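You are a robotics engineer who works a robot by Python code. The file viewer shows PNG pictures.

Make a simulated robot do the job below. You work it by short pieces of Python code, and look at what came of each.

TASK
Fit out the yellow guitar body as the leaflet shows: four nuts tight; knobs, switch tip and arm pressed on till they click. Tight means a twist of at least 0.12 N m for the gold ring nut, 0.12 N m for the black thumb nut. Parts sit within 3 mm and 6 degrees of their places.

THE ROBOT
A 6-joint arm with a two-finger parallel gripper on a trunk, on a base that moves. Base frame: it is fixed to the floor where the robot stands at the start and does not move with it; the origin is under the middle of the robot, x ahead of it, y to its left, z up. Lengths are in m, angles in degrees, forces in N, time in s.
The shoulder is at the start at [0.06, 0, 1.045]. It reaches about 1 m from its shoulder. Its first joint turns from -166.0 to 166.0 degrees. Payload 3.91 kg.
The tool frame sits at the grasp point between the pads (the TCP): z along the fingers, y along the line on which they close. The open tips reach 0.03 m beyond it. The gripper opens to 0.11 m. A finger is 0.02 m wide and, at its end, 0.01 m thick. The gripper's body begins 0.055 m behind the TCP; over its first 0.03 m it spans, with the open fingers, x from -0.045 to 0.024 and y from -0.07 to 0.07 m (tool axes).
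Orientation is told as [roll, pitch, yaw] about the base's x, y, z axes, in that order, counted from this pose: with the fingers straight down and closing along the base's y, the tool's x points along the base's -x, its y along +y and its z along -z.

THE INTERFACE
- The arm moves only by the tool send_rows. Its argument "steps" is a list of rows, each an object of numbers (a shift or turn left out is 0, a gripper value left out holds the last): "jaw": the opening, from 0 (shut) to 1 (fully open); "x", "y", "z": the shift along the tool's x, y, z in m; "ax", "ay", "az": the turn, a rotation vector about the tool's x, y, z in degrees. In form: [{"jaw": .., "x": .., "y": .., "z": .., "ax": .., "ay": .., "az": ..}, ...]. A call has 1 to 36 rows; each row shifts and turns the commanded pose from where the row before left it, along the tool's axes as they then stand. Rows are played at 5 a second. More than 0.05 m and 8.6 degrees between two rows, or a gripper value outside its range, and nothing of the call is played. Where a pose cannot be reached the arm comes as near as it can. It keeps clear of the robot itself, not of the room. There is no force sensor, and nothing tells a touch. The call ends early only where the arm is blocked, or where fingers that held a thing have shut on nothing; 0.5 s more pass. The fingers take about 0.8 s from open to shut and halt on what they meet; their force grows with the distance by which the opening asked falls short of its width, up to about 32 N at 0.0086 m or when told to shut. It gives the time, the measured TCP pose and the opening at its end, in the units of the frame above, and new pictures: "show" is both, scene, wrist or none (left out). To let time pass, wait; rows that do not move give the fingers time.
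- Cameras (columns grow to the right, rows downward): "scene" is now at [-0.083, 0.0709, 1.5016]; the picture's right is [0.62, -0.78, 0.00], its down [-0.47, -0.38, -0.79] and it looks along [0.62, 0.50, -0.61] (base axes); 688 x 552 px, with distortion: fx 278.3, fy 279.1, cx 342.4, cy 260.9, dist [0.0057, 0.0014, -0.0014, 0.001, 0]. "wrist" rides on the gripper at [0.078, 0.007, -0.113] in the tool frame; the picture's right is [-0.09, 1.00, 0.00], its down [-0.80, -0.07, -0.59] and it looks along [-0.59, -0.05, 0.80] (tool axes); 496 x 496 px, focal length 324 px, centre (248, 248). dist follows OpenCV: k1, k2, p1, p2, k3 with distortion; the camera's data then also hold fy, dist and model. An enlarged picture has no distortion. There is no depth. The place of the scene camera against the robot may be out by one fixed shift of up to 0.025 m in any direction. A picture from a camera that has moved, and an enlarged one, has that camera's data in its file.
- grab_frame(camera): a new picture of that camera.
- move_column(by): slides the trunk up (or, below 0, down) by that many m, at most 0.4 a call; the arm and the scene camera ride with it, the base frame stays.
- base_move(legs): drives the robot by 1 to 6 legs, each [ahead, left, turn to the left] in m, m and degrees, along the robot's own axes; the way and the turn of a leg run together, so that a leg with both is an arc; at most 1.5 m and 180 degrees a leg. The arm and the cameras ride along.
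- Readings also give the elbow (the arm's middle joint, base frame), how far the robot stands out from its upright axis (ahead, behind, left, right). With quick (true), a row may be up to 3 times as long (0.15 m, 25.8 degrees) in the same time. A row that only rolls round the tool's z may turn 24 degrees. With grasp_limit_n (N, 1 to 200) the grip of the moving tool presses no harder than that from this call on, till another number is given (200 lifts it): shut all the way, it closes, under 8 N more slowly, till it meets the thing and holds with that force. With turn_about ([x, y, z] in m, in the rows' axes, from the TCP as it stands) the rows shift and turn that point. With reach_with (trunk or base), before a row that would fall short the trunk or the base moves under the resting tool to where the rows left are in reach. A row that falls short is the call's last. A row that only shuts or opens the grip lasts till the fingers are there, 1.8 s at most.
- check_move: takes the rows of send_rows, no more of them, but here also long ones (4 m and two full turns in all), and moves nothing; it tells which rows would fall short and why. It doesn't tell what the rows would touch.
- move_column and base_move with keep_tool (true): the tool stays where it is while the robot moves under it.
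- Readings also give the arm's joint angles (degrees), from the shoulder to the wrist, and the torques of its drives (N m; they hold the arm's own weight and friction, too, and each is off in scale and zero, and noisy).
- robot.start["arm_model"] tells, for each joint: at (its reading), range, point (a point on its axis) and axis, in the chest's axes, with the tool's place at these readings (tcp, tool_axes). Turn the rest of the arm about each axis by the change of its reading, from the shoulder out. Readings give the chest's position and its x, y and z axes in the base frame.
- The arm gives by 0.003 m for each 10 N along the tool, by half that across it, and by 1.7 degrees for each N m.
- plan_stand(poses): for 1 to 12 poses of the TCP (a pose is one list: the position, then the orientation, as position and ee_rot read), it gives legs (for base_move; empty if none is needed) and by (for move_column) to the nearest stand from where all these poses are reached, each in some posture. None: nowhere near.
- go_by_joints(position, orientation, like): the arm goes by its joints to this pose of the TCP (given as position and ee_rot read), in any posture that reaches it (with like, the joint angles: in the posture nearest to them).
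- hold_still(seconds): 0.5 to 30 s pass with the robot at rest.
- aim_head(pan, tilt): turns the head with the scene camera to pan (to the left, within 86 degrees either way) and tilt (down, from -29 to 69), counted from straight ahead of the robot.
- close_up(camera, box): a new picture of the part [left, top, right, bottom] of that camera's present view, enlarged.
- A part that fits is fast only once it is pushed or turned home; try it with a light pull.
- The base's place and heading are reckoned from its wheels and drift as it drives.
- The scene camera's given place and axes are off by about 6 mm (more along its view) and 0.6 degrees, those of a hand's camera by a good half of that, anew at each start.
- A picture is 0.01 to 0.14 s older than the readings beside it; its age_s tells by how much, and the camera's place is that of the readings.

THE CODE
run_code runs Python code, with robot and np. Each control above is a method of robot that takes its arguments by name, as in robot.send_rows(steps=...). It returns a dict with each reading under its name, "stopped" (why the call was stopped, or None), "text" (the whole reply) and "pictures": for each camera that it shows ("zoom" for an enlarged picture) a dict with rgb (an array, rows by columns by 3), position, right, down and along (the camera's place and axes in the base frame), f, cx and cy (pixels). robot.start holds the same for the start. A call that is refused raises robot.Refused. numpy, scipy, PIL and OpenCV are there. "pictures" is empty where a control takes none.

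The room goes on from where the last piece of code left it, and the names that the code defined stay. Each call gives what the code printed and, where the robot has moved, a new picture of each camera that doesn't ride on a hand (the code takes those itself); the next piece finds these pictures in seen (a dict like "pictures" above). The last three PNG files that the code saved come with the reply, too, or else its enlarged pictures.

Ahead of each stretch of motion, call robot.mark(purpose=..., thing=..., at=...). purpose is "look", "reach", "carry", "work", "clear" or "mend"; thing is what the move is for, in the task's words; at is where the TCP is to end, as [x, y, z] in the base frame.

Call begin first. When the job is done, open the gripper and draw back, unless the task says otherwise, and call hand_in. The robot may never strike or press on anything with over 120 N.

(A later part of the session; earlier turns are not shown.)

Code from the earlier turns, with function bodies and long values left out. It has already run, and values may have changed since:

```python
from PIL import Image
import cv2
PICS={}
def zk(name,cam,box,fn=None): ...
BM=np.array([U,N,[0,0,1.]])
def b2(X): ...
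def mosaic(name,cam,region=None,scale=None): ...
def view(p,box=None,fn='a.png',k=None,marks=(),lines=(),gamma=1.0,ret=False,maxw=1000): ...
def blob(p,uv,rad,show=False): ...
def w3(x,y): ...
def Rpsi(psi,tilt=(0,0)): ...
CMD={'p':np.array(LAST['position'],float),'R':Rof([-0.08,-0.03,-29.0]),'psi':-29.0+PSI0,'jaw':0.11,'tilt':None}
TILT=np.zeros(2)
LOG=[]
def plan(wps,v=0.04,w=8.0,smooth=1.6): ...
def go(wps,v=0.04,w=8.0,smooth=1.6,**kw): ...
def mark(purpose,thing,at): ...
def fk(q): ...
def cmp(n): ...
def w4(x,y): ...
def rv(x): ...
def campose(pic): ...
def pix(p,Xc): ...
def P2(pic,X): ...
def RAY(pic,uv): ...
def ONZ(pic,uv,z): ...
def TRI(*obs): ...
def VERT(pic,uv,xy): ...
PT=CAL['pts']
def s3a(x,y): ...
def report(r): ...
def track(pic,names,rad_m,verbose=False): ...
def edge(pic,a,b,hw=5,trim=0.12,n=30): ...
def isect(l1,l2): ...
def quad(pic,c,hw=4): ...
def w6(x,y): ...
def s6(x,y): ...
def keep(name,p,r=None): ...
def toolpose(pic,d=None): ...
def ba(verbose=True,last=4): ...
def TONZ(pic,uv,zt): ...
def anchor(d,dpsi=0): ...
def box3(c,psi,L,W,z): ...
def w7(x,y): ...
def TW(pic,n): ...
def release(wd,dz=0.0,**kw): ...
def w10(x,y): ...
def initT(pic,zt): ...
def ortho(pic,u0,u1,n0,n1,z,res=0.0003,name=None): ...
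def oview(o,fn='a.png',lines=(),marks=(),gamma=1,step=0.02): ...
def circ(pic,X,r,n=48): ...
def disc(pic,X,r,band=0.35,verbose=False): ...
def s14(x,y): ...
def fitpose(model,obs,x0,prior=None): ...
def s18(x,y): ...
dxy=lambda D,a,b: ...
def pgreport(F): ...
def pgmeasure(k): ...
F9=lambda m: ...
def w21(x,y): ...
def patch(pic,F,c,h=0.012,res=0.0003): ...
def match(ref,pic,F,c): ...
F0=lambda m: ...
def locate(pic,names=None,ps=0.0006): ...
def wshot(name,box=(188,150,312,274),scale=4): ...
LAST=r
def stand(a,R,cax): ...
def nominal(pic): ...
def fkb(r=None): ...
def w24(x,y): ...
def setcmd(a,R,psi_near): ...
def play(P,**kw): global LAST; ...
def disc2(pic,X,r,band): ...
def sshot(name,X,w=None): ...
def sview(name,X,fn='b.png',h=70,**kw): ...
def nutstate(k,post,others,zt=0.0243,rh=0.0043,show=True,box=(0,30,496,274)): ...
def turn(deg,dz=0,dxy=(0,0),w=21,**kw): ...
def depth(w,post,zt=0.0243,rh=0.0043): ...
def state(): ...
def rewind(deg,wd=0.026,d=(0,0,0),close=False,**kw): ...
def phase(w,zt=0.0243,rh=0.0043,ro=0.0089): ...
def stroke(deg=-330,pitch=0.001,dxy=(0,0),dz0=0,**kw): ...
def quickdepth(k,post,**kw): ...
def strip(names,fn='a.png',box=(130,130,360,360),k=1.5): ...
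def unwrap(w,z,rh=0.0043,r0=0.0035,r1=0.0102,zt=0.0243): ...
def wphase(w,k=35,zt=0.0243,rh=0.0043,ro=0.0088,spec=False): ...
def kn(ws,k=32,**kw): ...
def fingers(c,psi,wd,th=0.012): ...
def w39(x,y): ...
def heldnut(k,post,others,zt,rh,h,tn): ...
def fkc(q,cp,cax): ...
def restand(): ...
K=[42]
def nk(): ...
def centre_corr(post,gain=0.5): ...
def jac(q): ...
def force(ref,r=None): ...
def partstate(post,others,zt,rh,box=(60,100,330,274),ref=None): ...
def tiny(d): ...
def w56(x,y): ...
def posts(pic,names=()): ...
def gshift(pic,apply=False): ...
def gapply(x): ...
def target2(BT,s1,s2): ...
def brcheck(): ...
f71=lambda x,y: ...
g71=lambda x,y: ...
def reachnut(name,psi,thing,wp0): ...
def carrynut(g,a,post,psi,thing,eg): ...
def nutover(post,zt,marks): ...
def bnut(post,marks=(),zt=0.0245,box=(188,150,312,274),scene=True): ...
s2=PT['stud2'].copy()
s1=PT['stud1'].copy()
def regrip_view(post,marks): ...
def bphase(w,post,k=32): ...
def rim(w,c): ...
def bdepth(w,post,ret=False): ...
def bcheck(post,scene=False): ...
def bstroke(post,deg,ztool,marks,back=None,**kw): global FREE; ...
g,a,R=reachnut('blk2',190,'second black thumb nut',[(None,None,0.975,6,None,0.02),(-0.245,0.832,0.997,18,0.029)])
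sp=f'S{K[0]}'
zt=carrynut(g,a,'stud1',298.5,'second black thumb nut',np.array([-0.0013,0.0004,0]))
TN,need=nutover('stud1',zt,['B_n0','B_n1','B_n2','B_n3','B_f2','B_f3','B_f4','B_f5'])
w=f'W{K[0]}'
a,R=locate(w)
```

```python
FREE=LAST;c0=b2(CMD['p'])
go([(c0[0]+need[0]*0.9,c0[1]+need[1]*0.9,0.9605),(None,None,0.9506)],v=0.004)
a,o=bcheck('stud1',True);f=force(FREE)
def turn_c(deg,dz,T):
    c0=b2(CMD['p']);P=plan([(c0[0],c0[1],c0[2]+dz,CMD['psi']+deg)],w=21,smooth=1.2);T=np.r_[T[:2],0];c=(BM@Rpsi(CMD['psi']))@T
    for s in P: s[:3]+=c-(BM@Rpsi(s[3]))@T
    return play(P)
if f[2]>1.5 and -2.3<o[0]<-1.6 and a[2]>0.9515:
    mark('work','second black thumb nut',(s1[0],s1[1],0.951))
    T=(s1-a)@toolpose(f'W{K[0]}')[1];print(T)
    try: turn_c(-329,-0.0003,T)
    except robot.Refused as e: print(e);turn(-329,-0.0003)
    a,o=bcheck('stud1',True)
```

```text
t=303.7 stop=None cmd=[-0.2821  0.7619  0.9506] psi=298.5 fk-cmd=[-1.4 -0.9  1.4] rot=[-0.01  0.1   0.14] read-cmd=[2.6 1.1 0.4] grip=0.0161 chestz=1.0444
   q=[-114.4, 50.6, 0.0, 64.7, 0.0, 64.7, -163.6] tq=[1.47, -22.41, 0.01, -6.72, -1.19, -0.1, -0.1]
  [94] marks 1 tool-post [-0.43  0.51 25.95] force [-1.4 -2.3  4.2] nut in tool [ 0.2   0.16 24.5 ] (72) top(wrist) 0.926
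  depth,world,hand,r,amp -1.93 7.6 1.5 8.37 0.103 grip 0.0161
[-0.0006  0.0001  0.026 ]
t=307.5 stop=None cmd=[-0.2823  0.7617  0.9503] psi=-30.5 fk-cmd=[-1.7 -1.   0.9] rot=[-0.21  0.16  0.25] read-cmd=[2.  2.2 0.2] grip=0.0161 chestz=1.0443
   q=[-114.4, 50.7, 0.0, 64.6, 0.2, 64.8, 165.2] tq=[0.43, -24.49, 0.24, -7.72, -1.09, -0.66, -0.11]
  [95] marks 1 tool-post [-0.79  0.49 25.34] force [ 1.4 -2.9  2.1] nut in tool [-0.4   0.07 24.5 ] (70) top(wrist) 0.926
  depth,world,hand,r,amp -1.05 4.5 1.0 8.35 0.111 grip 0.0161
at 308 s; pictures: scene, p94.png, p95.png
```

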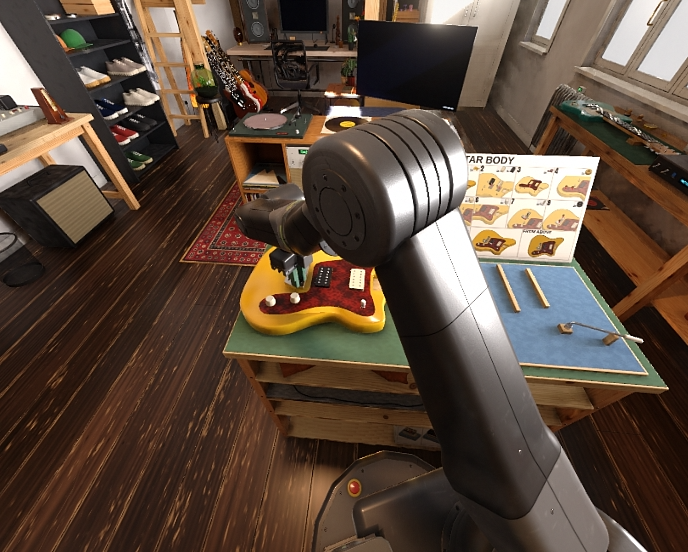

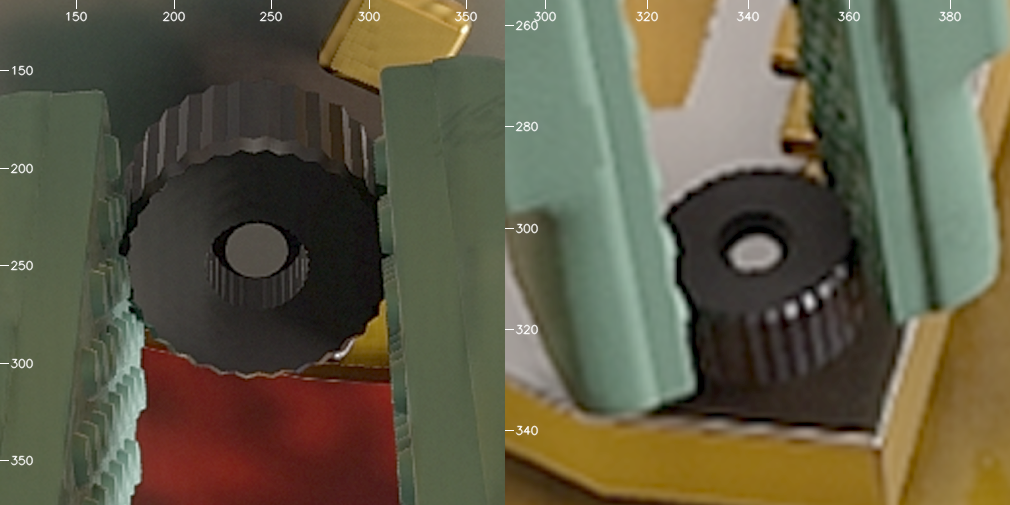

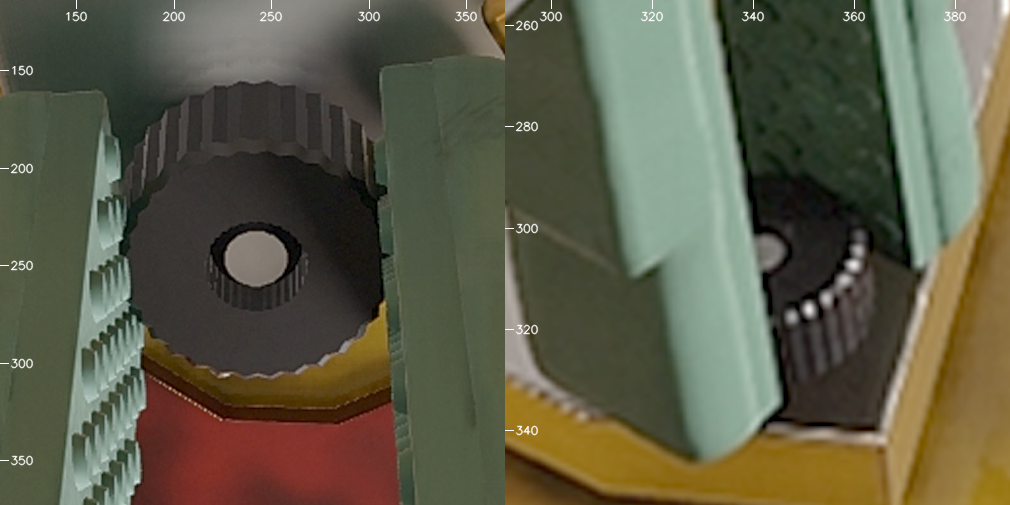

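```python
EZ=-0.0001;M1=['B_n0','B_f0','B_n1','B_f1']
def bstroke(post,deg,ztool,marks,back=None,**kw):
    global FREE
    a,_=toolpose(f'W{K[0]}');cc=0.5*(PT[post]-a)[:2]
    rewind(back or deg,d=(cc[0],cc[1],ztool-EZ-b2(CMD['p'])[2]));FREE=LAST
    a,d=regrip_view(post,marks)
    good=lambda a,d: a[2]-0.001*deg/360>0.9505 and 30-(a-PT[post])[2]*1000-d>3.1
    for it in range(2):
        e=np.r_[PT[post][:2],ztool]-a
        if good(a,d) and np.linalg.norm(e[:2])<0.0012: break
        go([tuple(b2(CMD['p'])+e*[0.6,0.6,0.9])],v=0.004,smooth=0.5);FREE=LAST;a,d=regrip_view(post,marks)
    assert good(a,d)
    stroke(-deg,0.001,**kw);return bcheck(post,True)
d1=o[0]
for z in (0.9524,0.9521):
    a,o=bstroke('stud1',329,z,M1);assert o[0]-d1>0.6;d1=o[0]
```

```text
t=311.8 stop=None cmd=[-0.2819  0.7614  0.9525] psi=298.5 fk-cmd=[-2.3 -0.7  1. ] rot=[0.32 0.31 0.08] read-cmd=[0.6 1.1 0.7] grip=0.0262 chestz=1.0443
   q=[-114.5, 50.3, 0.0, 65.0, -0.1, 64.3, -163.4] tq=[0.52, -25.04, 0.28, -7.46, -0.92, -0.06, -0.12]
  locate W96 5 d [ 0.62  0.74 -0.19] tool [-0.2835  0.7614  0.9533] tool-cmd [-1.63  0.    0.78] res 1.7
  depth -1.06 tool-post [-0.98  0.63 27.31] grip depth 3.75
t=316.6 stop=None cmd=[-0.2819  0.7614  0.9516] psi=-30.5 fk-cmd=[-2.1 -0.6  0.2] rot=[0.14 0.36 0.09] read-cmd=[ 0.7  1.5 -0.3] grip=0.0161 chestz=1.0443
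   q=[-114.4, 50.5, 0.0, 64.9, 0.1, 64.3, 165.4] tq=[1.55, -24.3, 0.76, -6.94, -1.47, -0.15, -0.14]
  [97] marks 1 tool-post [-0.77  0.35 26.03] force [-1.8 -2.3  1.3] nut in tool [-0.05  0.13 24.5 ] (72) top(wrist) 0.926
  depth,world,hand,r,amp -0.17 3.6 0.2 8.28 0.118 grip 0.0161
t=320.8 stop=None cmd=[-0.2815  0.7612  0.9522] psi=298.5 fk-cmd=[-2.1  0.6 -0.9] rot=[0.18 0.17 0.08] read-cmd=[ 1.4  1.5 -1.9] grip=0.0259 chestz=1.0443
   q=[-114.4, 50.6, 0.0, 64.8, -0.1, 64.4, -163.5] tq=[-0.2, -24.9, 0.3, -7.35, -0.87, -0.11, -0.07]
  locate W98 5 d [ 0.86  0.57 -0.08] tool [-0.2828  0.7624  0.9513] tool-cmd [-1.25  1.14 -0.94] res 2.0
  depth -0.17 tool-post [-0.22  1.6  25.29] grip depth 4.88
t=321.4 stop=None cmd=[-0.2814  0.7603  0.953 ] psi=298.5 fk-cmd=[-1.3  0.6 -0.6] rot=[ 0.1   0.1  -0.12] read-cmd=[ 1.8  1.4 -0.9] grip=0.0259 chestz=1.0443
   q=[-114.4, 50.4, 0.0, 65.0, -0.1, 64.5, -163.3] tq=[-0.89, -25.56, -0.01, -7.51, -0.97, 0.07, 0.02]
  locate W99 5 d [ 0.73  0.98 -0.12] tool [-0.2819  0.7618  0.9522] tool-cmd [-0.56  1.54 -0.73] res 2.3
  depth -0.16 tool-post [ 0.6   1.04 26.27] grip depth 3.89
t=321.8 stop=None cmd=[-0.2817  0.7597  0.9528] psi=298.5 fk-cmd=[-0.9  1.2 -0.5] rot=[ 0.1   0.1  -0.12] read-cmd=[ 2.   1.6 -0.4] grip=0.0259 chestz=1.0443
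   q=[-114.4, 50.4, 0.0, 65.0, -0.1, 64.5, -163.3] tq=[-0.67, -25.55, 0.53, -7.47, -0.92, -0.11, -0.04]
  locate W100 5 d [0.53 0.58 0.03] tool [-0.2821  0.7614  0.9524] tool-cmd [-0.4   1.77 -0.46] res 2.2
  depth -0.19 tool-post [ 0.4   0.64 26.41] grip depth 3.78
t=326.7 stop=None cmd=[-0.2817  0.7597  0.9519] psi=-30.5 fk-cmd=[-2.2  0.7 -1. ] rot=[0.29 0.05 0.06] read-cmd=[ 1.5  3.7 -1.4] grip=0.0163 chestz=1.0443
   q=[-114.6, 50.5, 0.0, 65.1, -0.3, 64.2, 165.8] tq=[-2.05, -23.63, 0.31, -5.69, -0.2, 0.53, -0.2]
  [101] marks 1 tool-post [-0.61  0.04 25.13] force [-0.3  4.   2.4] nut in tool [ 0.64  0.37 24.5 ] (38) top(wrist) 0.9245
  depth,world,hand,r,amp 0.72 3.1 11.0 8.23 0.113 grip 0.0163
at 327 s; pictures: scene, p97.png, p101.png
```

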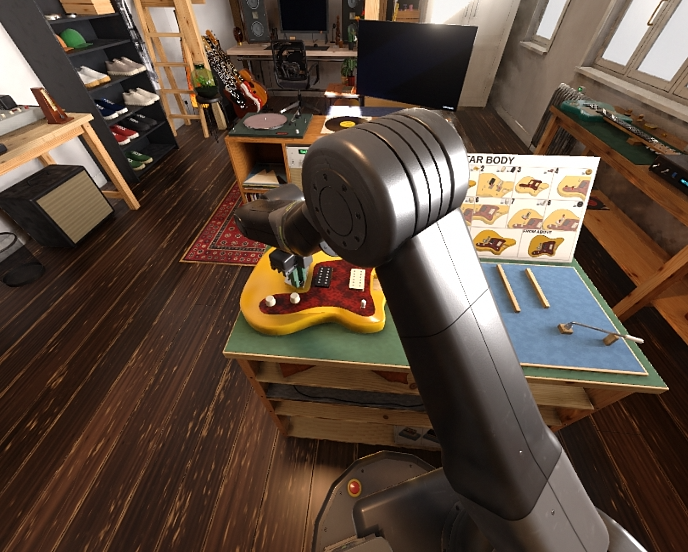

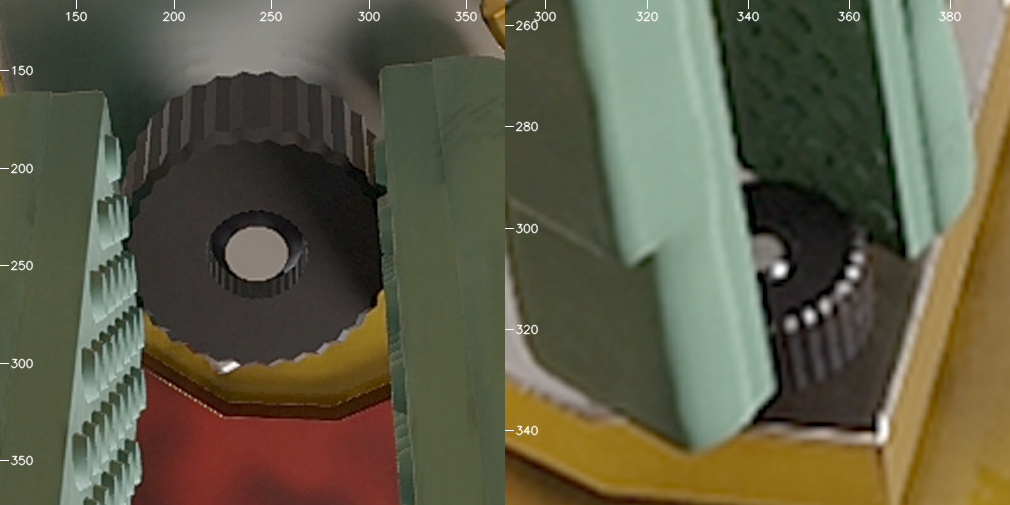

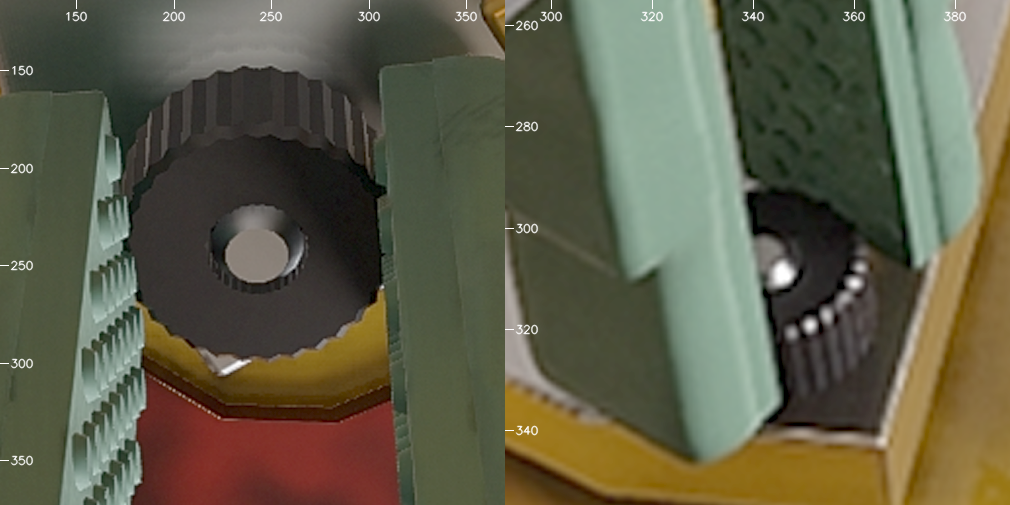

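```python
EZ=-0.0005
a,o=bstroke('stud1',125,0.9515,[],back=180,grasp_limit_n=30)
tq=LAST['joint torques'][6];n=0
while tq<0.1 and n<4:
    tq=tiny(-11);a,o=bcheck('stud1');n+=1
    assert np.linalg.norm((a-s1)[:2])<0.0025
```

```text
t=329.7 stop=None cmd=[-0.2814  0.7596  0.952 ] psi=149.5 fk-cmd=[-3.   0.5 -1.1] rot=[0.31 0.18 0.22] read-cmd=[ 0.7  1.9 -1.6] grip=0.0261 chestz=1.0443
   q=[-114.6, 50.5, 0.0, 65.1, -0.2, 64.1, -14.4] tq=[0.57, -24.45, 0.31, -7.57, -1.01, 0.07, -0.07]
  locate W102 1 d [ 1.04 -0.06 -0.4 ] tool [-0.2834  0.76    0.9505] tool-cmd [-1.93  0.42 -1.5 ] res 0.2
  depth 0.61 tool-post [-0.82 -0.73 24.53] grip depth 4.86
t=330.1 stop=None cmd=[-0.281   0.7601  0.9529] psi=149.5 fk-cmd=[-1.9 -0.1 -2.5] rot=[0.17 0.04 0.13] read-cmd=[ 1.   2.2 -1.6] grip=0.0261 chestz=1.0443
   q=[-114.5, 50.5, 0.0, 65.2, -0.2, 64.2, -14.4] tq=[0.01, -25.2, 0.13, -8.12, -0.96, 0.05, -0.04]
  locate W103 1 d [-0.09  0.48  0.2 ] tool [-0.2829  0.7605  0.9506] tool-cmd [-1.99  0.43 -2.33] res 0.1
  depth 0.61 tool-post [-0.39 -0.28 24.61] grip depth 4.78
t=330.6 stop=None cmd=[-0.2807  0.7602  0.9537] psi=149.5 fk-cmd=[-1.9 -0.5 -1.8] rot=[0.24 0.11 0.13] read-cmd=[ 1.5  1.2 -1.8] grip=0.0261 chestz=1.0443
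   q=[-114.5, 50.3, 0.0, 65.3, -0.2, 64.2, -14.4] tq=[0.14, -25.1, -0.09, -7.61, -1.03, 0.05, -0.15]
  locate W104 1 d [0.4  0.61 0.01] tool [-0.2822  0.7604  0.952 ] tool-cmd [-1.46  0.12 -1.74] res 0.2
  depth 0.61 tool-post [ 0.37 -0.43 26.03] grip depth 3.36
t=333.5 stop=None cmd=[-0.2807  0.7602  0.9534] psi=24.5 fk-cmd=[-2.8  0.3 -1. ] rot=[-0.    0.24 -0.  ] read-cmd=[ 0.1  2.5 -1.6] grip=0.0159 chestz=1.0443
   q=[-114.4, 50.5, 0.0, 64.8, 0.1, 64.6, 110.5] tq=[-0.05, -23.91, 0.3, -7.6, -1.15, -0.5, -0.03]
  [105] marks 1 tool-post [-0.51 -0.24 26.69] force [ 1.3 -2.4  2.5] nut in tool [ 1.56  0.18 24.5 ] (49) top(wrist) 0.9244
  depth,world,hand,r,amp 1.1 2.5 0.5 8.26 0.115 grip 0.0159
psi 13.50 q7 120.8 lag 0.69 tq7 0.02 grip 0.0159 F [ 0.9  0.9 -0. ]
  [106] marks 1 tool-post [-0.43 -0.13 26.3 ] force [ 0.9  0.9 -0. ] nut in tool [ 1.57  0.14 24.5 ] (42) top(wrist) 0.9243
  depth,world,hand,r,amp 1.11 4.1 1.2 8.21 0.113 grip 0.0159
psi 2.50 q7 131.9 lag 0.63 tq7 0.2 grip 0.0159 F [ 0.6  2.  -0.4]
  [107] marks 1 tool-post [ 0.23 -0.16 25.74] force [ 0.6  2.  -0.4] nut in tool [ 0.86  0.15 24.5 ] (56) top(wrist) 0.926
  depth,world,hand,r,amp 1.16 7.6 4.5 8.17 0.109 grip 0.0159
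at 335 s; pictures: scene, p105.png, p106.png, p107.png
```

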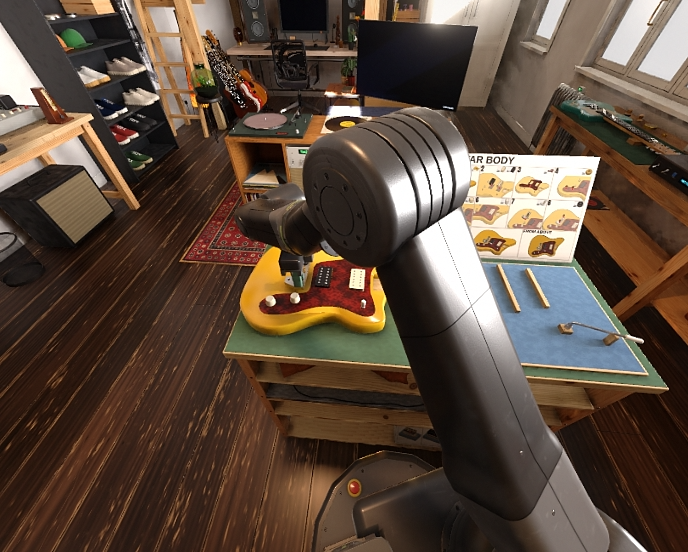

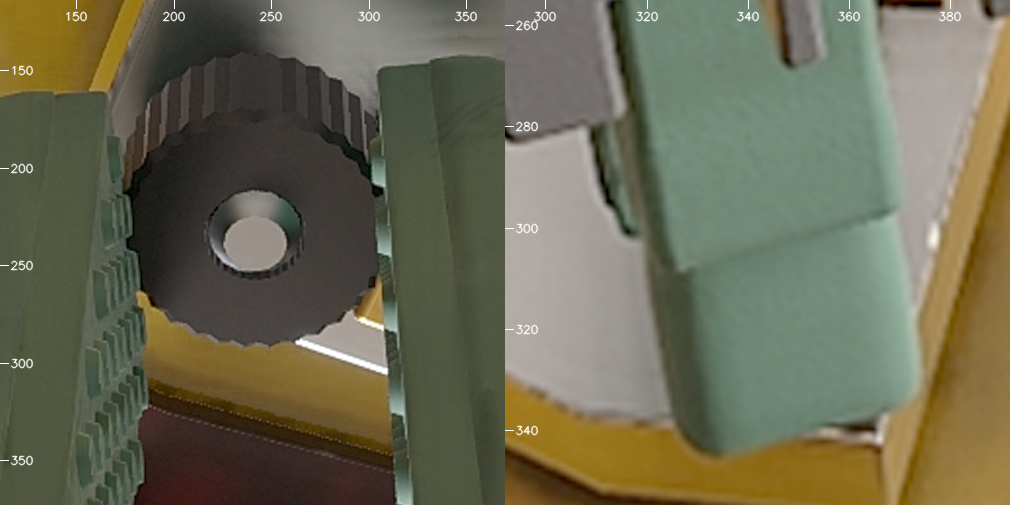

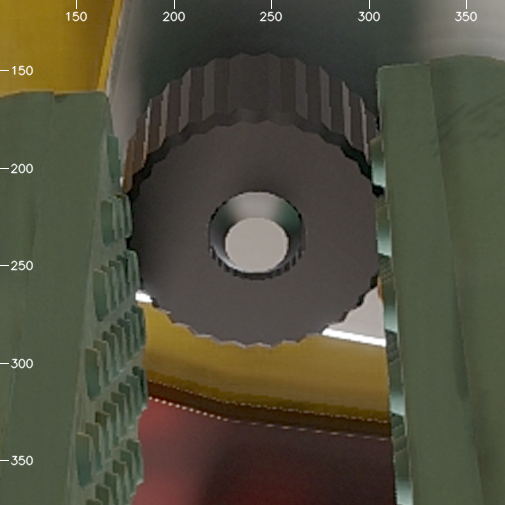

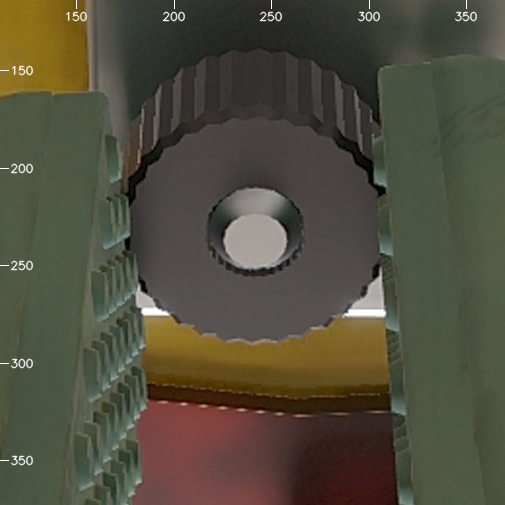

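```python
def w48(x,y): return np.array([x,y])*1.464
X,e=TRI(('W21',w21(228,185)),('W48',w48(783,128)));print('hub top',X,e)
u1=disc('W21',X,0.0066,0.1,True)[0];u2=disc('W48',X,0.0066,0.1,True)[0];print(TRI(('W21',u1),('W48',u2)))
u1=disc('W21',X,0.0055,0.1,True)[0];u2=disc('W48',X,0.0055,0.1,True)[0];print(TRI(('W21',u1),('W48',u2)))
print('block corners',TRI(('W21',w21(307,248)),('W48',w48(816,-5))),TRI(('W21',w21(179,216)),('W48',w48(832,166))),TRI(('W21',w21(182,77)),('W48',w48(676,237))))
A=view('W21',[230,60,520,400],k=1.7,ret=True,gamma=0.8)[:570,:490];B=view('W48',[900,0,1250,400],k=1.45,ret=True,gamma=0.8)[:570,:500]
Image.fromarray(np.hstack([A,B])).save('a.png')
view('S3',[1980,340,2400,470],'b.png',gamma=0.8,maxw=1200)
zk('leaf','scene',[520,228,568,266],'c.png');
```

```text
hub top [0.3824 0.6965 0.9115] [0.02, 0.02]
W21 shift mm [0.76 0.1 ] r 6.72 inl 36
W48 shift mm [-0.68 -0.51] r 6.33 inl 41
(array([0.3883, 0.6919, 0.9289]), [0.45, 0.45])
W21 shift mm [-0.25  0.07] r 5.25 inl 67
W48 shift mm [ 0.36 -0.05] r 5.17 inl 65
(array([0.379 , 0.699 , 0.9013]), [0.05, 0.05])
block corners (array([0.373 , 0.6875, 0.9004]), [0.6, 0.6]) (array([0.3683, 0.7098, 0.8876]), [0.16, 0.16]) (array([0.3882, 0.7107, 0.8845]), [0.04, 0.04])
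at 335 s; pictures: a.png, b.png, c.png
```

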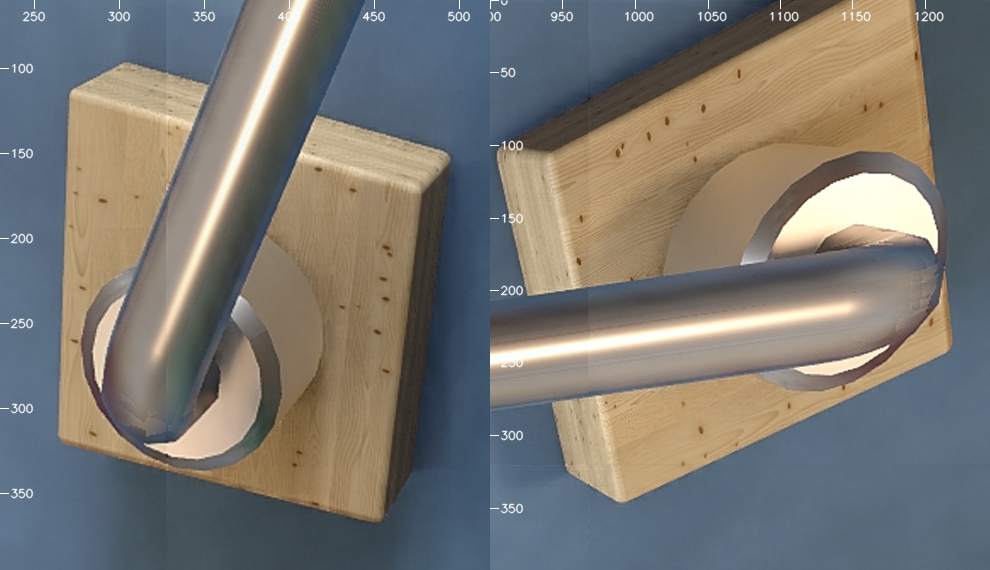

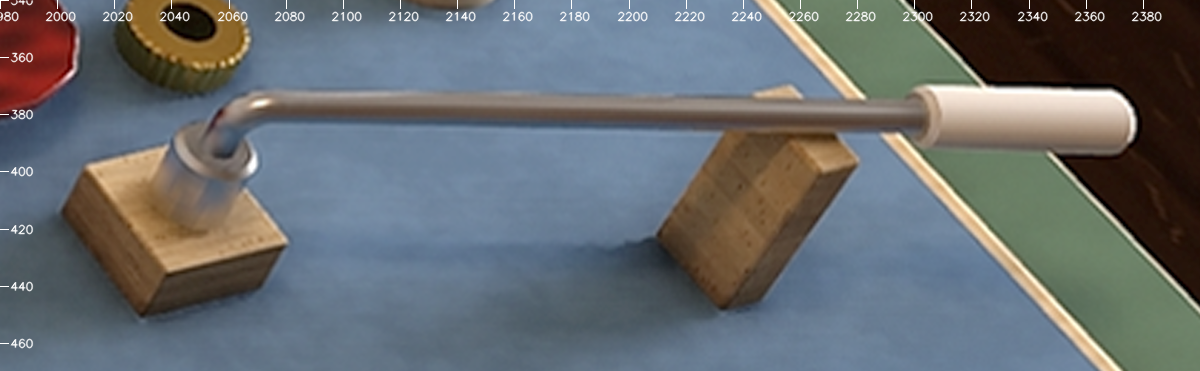

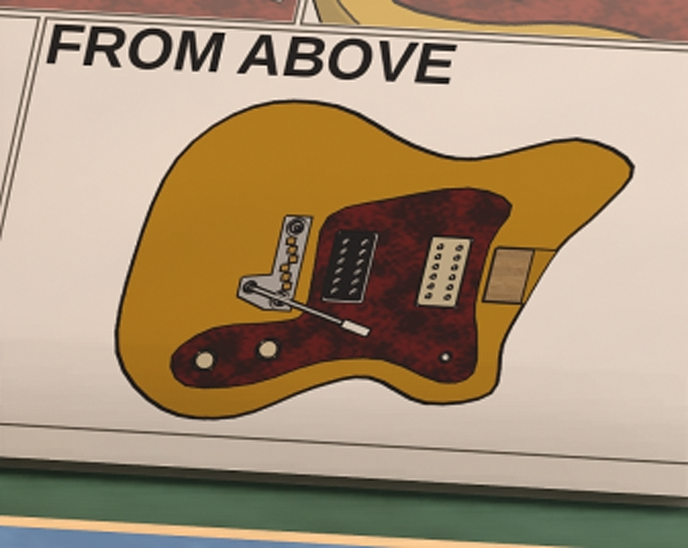

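```python
Bc=np.mean([PT['B_'+n] for n in('n0','f0','n5','f5')],0);Cc=np.mean([PT['C_'+n] for n in('n0','f0','n5','f5')],0)
src=np.array([blob('leaf',(204.5,360),8),blob('leaf',(267.5,349.5),8),(445.3,356.7),(296.5,227),(350,266),(444,271.3)],np.float32);dst=np.array([PT['K1'],PT['K2'],PT['sw'],PT['stud2'],Bc,Cc],np.float32)[:,:2]
Hm,_=cv2.findHomography(src,dst*1000);f=lambda p:cv2.perspectiveTransform(np.array([p],np.float32),Hm)[0]
print(f(src)-dst*1000)
Tm_=np.array([[4,0,4*370],[0,-4,4*860],[0,0,1.]]);im=cv2.warpPerspective(PICS['leaf']['rgb'],Tm_@Hm,(1100,760),flags=cv2.INTER_CUBIC)
gpsi=np.degrees(np.arctan2(*(s2-s1)[1::-1]))-90;print('body angle',gpsi)
hole=np.array([-0.3135,0.7729])
oview(dict(rgb=im,u0=-0.37,n1=0.86,res=0.00025),marks=[hole,s1[:2]],lines=[[hole+0.14*np.array([np.cos(np.radians(t)),np.sin(np.radians(t))]),hole+0.17*np.array([np.cos(np.radians(t)),np.sin(np.radians(t))])] for t in(-15+gpsi,-20+gpsi,-25+gpsi)])
q=f([(250,288),(343.5,324),(368,332.3)]);print(q,[np.degrees(np.arctan2(*(q[i]-q[0])[::-1])) for i in(1,2)])
hub=np.array([0.379,0.699,0.9013])
o=[(p,disc(p,hub,0.0052,0.12,True)[0]) for p in('W21','W48')]+[('S3',(2055,392.5))]
print('hub',TRI(*o),TRI(o[0],o[2]),TRI(o[1],o[2]))
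print('handle start',TRI(('S3',(2305,380.3)),('W3',w3(298.5,789)),('S24t',(736*.84,581*.84))))
print('handle end',TRI(('S3',(2373,383)),('W3',w3(266.5,848)),('S24t',(847*.84,613*.84))))
print('block top',TRI(('S3',(2038,436)),('W21',(455,366))),TRI(('S3',(2009,398)),('W21',(264,320)),('W48',(1218,242))),TRI(('S3',(2080,424)),('W21',(478,172)),('W48',(940,105))))
```

```text
[[-0.0684  0.1995]
 [ 0.0423 -0.1283]
 [-0.0907 -0.2089]
 [-0.3065 -0.2365]
 [ 0.5765  0.0975]
 [-0.1532  0.2766]]
body angle -1.7189476132442252
[[-312.9745  771.6089]
 [-216.7558  737.0463]
 [-191.8607  729.1759]] [np.float32(-19.75872), np.float32(-19.308237)]
W21 shift mm [-0.35  0.2 ] r 4.78 inl 56
W48 shift mm [-0.25  0.31] r 4.76 inl 58
hub (array([0.3765, 0.7008, 0.8947]), [0.09, 0.28, 0.24]) (array([0.3766, 0.7007, 0.8946]), [0.1, 0.1]) (array([0.3764, 0.7008, 0.8948]), [0.26, 0.26])
handle start (array([0.474 , 0.6695, 0.9071]), [0.51, 0.47, 0.11])
handle end (array([0.5002, 0.6601, 0.9077]), [0.9, 1.27, 0.37])
block top (array([0.366 , 0.6898, 0.8806]), [0.01, 0.01]) (array([0.3659, 0.7117, 0.8811]), [0.13, 0.08, 0.2]) (array([0.3873, 0.6898, 0.8814]), [0.23, 0.26, 0.11])
at 335 s; pictures: a.png
```

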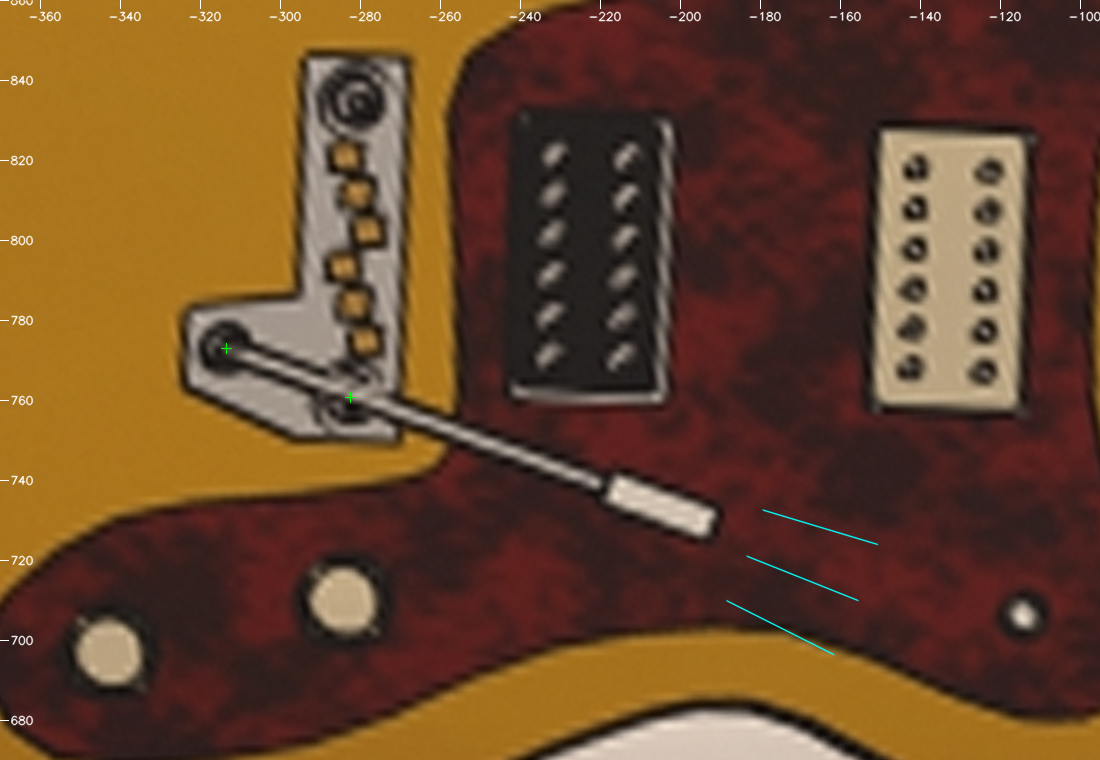

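```python
import inspect
print(CMD)
print(fkb())
print(hole, s1, s2)
```

```text
{'p': array([0.2012, 0.785 , 0.9534]), 'R': array([[-0.8467,  0.532 ,  0.0029],
       [ 0.532 ,  0.8468, -0.002 ],
       [-0.0035, -0.0002, -1.    ]]), 'psi': np.float64(2.5), 'jaw': np.float64(0.0), 'tilt': array([ 0. , -0.2])}
(array([-0.2823,  0.7603,  0.9517]), array([[-0.9985, -0.0546, -0.0019],
       [-0.0546,  0.9985,  0.0031],
       [ 0.0017,  0.0032, -1.    ]]))
[-0.3135  0.7729] [-0.2825  0.7608  0.926 ] [-0.2803  0.835   0.926 ]
at 335 s; pictures: none, as the robot has not moved
```

```python
print(list(PICS.keys()))
hub=np.array([0.3765,0.7008,0.8947])
k=nk(); print(k, sshot('S%d'%k,hub+[0.05,-0.015,0]))
view('S%d'%k,None,'a.png',gamma=0.8)
import os; print(os.getcwd(), [f for f in os.listdir('.') if f.endswith('.png')])
```

```text
['s2_pots', 's2_studs', 's2_sw', 's2_pu', 's2_pg', 's2_br', 'w1', 'w1_l', 'w1_r', 'w1_pu', 's3', 'w2', 'S3', 'W3', 'W4', 'S4', 'w4_l', 'w4_r', 'A0', 'B0', 'W5', 'W6', 'S6', 'W7', 'S7', 'w8', 'w9', 's9', 'W10', 'S10', 'W11', 'S11', 'w12', 'w13', 's13', 'W14', 'S14', 'W15', 'w15b', 's15', 'W16', 'W17', 'W18', 'S18', 's18t', 'W19', 'S19', 'W20', 'S20', 'W21', 'S21', 'S21g', 'W22', 'W23', 'W24', 'S24', 'S24t', 'W25', 'S25', 'W26', 'S26', 'W27', 'S27', 'W28', 'S28', 'W29', 'S29', 'W30', 'W31', 'W32', 'S32', 'W33', 'W34', 'W35', 'W36', 'W37', 'W38', 'W39', 'S39', 'W40', 'W41', 'S41', 'W42', 'W43', 'W44', 'W45', 'W46', 'W47', 's2full', 's39full', 'sarm', 'W48', 'S48', 'W49', 'S49', 'W50', 'S50', 'W51', 'S51', 'W52', 'S52', 'W53', 'S53', 'W54', 'W55', 'W56', 'S56', 'W57', 'S57', 'W58', 'S58', 'W59', 'S59', 'W60', 'S60', 'S60g', 'W61', 'S61', 'W62', 'S62', 'W63', 'S63', 'W64', 'S64', 'W65', 'S65', 'W66', 'S66', 'W67', 'S67', 'W68', 'W69', 'S69', 'W70',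 'S70', 'W71', 'S71', 'W72', 'W73', 'S73', 'W74', 'S74', 'W75', 'S75', 'W76', 'S76', 'W77', 'S77', 'W78', 'W79', 'S79', 'W80', 'S80', 'W81', 'S81', 'W82', 'W83', 'S83', 'W84', 'W85', 'W86', 'S86', 'W87', 'W88', 'W89', 'W90', 'W91', 'W92', 'S92', 'W93', 'S93', 'W94', 'S94', 'W95', 'S95', 'W96', 'W97', 'S97', 'W98', 'W99', 'W100', 'W101', 'S101', 'W102', 'W103', 'W104', 'W105', 'S105', 'W106', 'W107', 'leaf']
108 [344.8602 302.2126]
/workdir/runs/start0 ['p65.png', 'p77.png', 'p107.png', 'p101.png', 'a.png', 'p66.png', 'p76.png', 'p88.png', 'c.png', 'p81.png', 'p53.png', 'p51.png', 'p86.png', 'p50.png', 'p83.png', 'p58.png', 'p95.png', 'p94.png', 'p82.png', 'p78.png', 'p105.png', 'p52.png', 'p75.png', 'p63.png', 'p89.png', 'p59.png', 'p106.png', 'p64.png', 'p97.png', 'p90.png', 'b.png']
at 335 s; pictures: a.png
```

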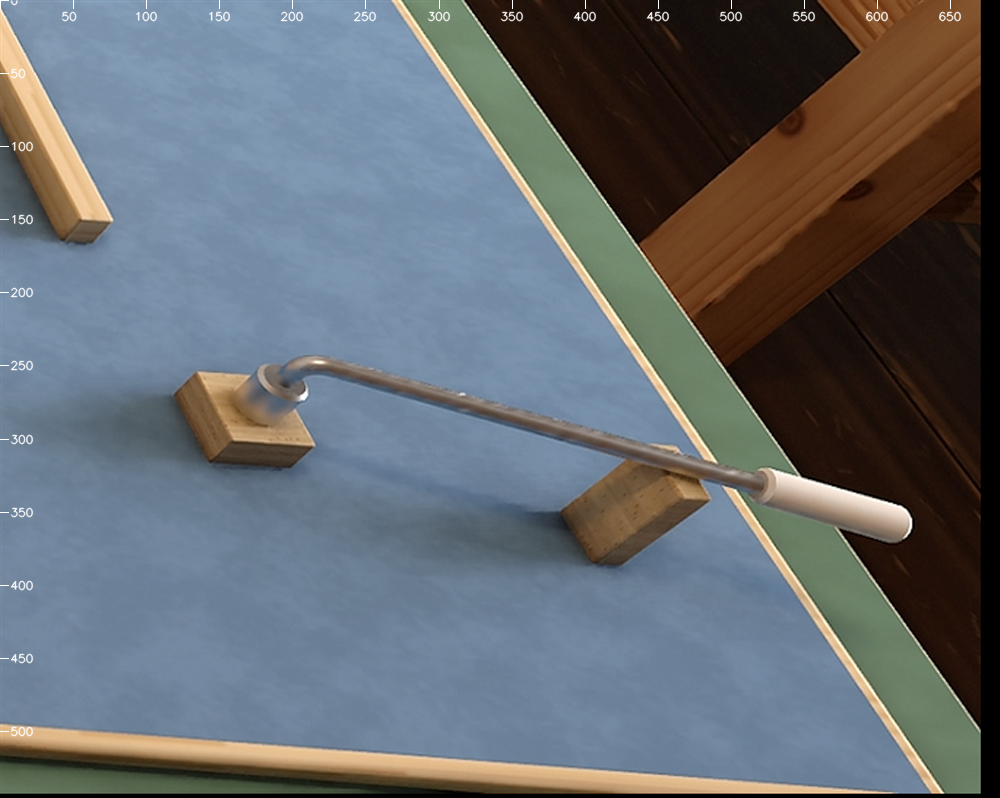

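```python
view('leaf',None,'a.png')
print(PICS['leaf']['rgb'].shape)
view('W107',None,'b.png',gamma=0.8)
for i in range(-8,0): print(np.round(b2(LOG[i][0]['p']),4),LOG[i][0]['psi'],LOG[i][0]['jaw'],LOG[i][1]['joint angles'])
```

```text
(548, 688, 3)
[-0.2817  0.7597  0.9528] 298.5 0.026000000000000006 [-114.4, 50.4, 0.0, 65.0, -0.1, 64.5, -163.3]
[-0.2817  0.7597  0.9519] -30.5 0.0 [-114.6, 50.5, 0.0, 65.1, -0.3, 64.2, 165.8]
[-0.2814  0.7596  0.952 ] 149.5 0.026000000000000002 [-114.6, 50.5, 0.0, 65.1, -0.2, 64.1, -14.4]
[-0.281   0.7601  0.9529] 149.5 0.026000000000000006 [-114.5, 50.5, 0.0, 65.2, -0.2, 64.2, -14.4]
[-0.2807  0.7602  0.9537] 149.5 0.026000000000000006 [-114.5, 50.3, 0.0, 65.3, -0.2, 64.2, -14.4]
[-0.2807  0.7602  0.9534] 24.5 0.0 [-114.4, 50.5, 0.0, 64.8, 0.1, 64.6, 110.5]
[-0.2807  0.7602  0.9534] 13.5 0.0 [-114.4, 50.5, 0.0, 64.8, 0.1, 64.8, 120.8]
[-0.2807  0.7602  0.9534] 2.5 0.0 [-114.4, 50.3, 0.0, 65.3, 0.0, 64.1, 131.9]
at 335 s; pictures: a.png, b.png
```

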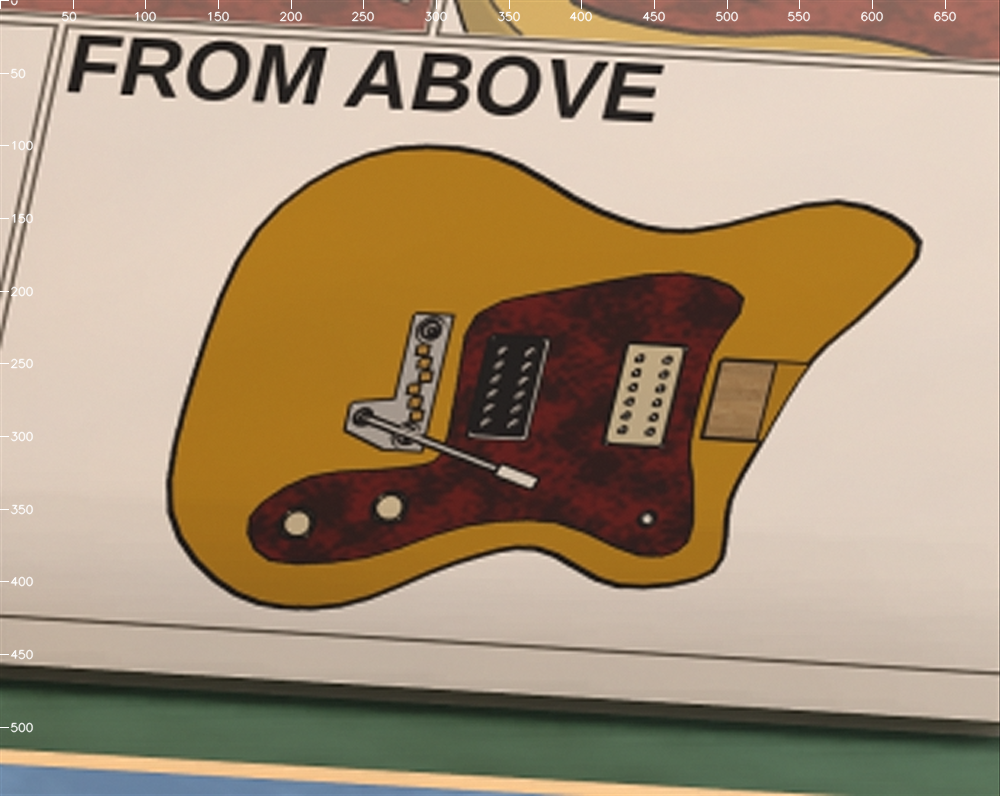

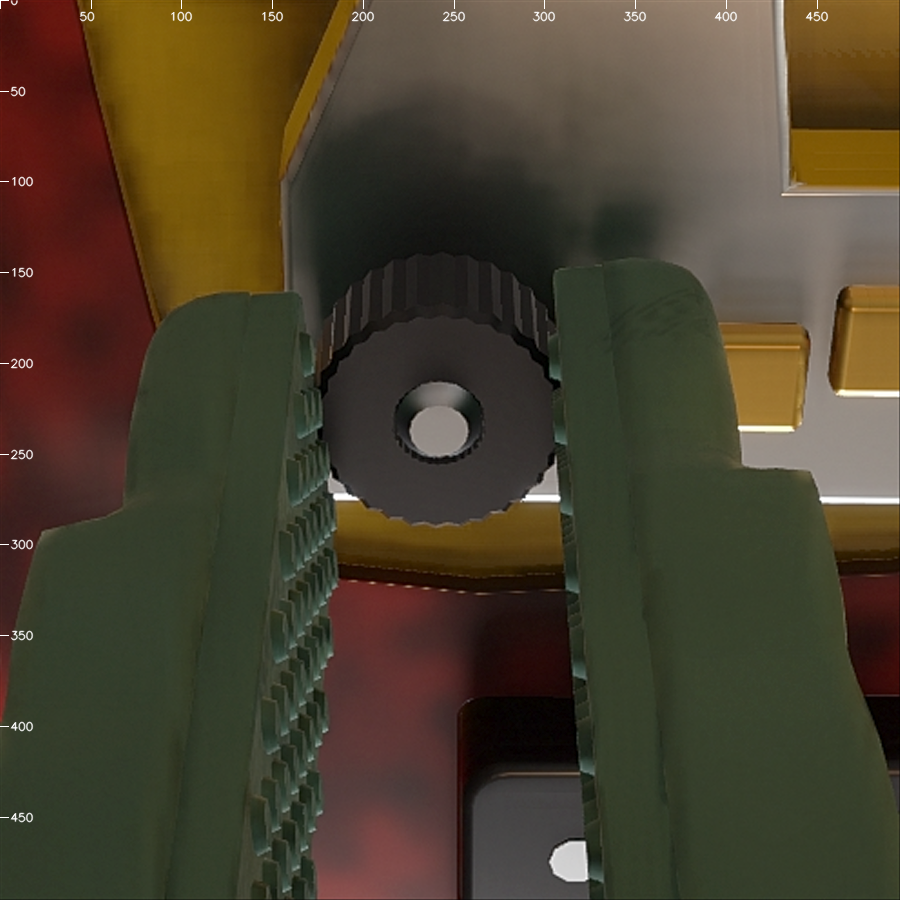

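```python
k=nk();n='W%d'%k;mosaic(n,'wrist',[40,0,456,300]);print(n)
posts(n,['K1','K2','stud2']);a,R=locate(n)
hz=0.9159
u,c,r_=disc(n,np.r_[hole,hz],0.0032,0.3,True);print(c,r_)
view(n,None,'a.png',gamma=0.8,marks=[P2(n,PT[x]) for x in ['K1','K2','stud1','stud2']])
view(n,[u[0]-90,u[1]-90,u[0]+90,u[1]+90],'b.png',gamma=0.8,marks=[u])
```

```text
W109
   stud2 [ 0.08 -0.81] 2.01 61
  locate W109 3 d [-0.32  0.71  0.26] tool [-0.2827  0.761   0.952 ] tool-cmd [-1.95  0.74 -1.43] res 0.8
W109 shift mm [-0.28  0.59] r 3.51 inl 42
[-0.3138  0.7735  0.9159] 0.0035121399392913527
at 335 s; pictures: a.png, b.png
```

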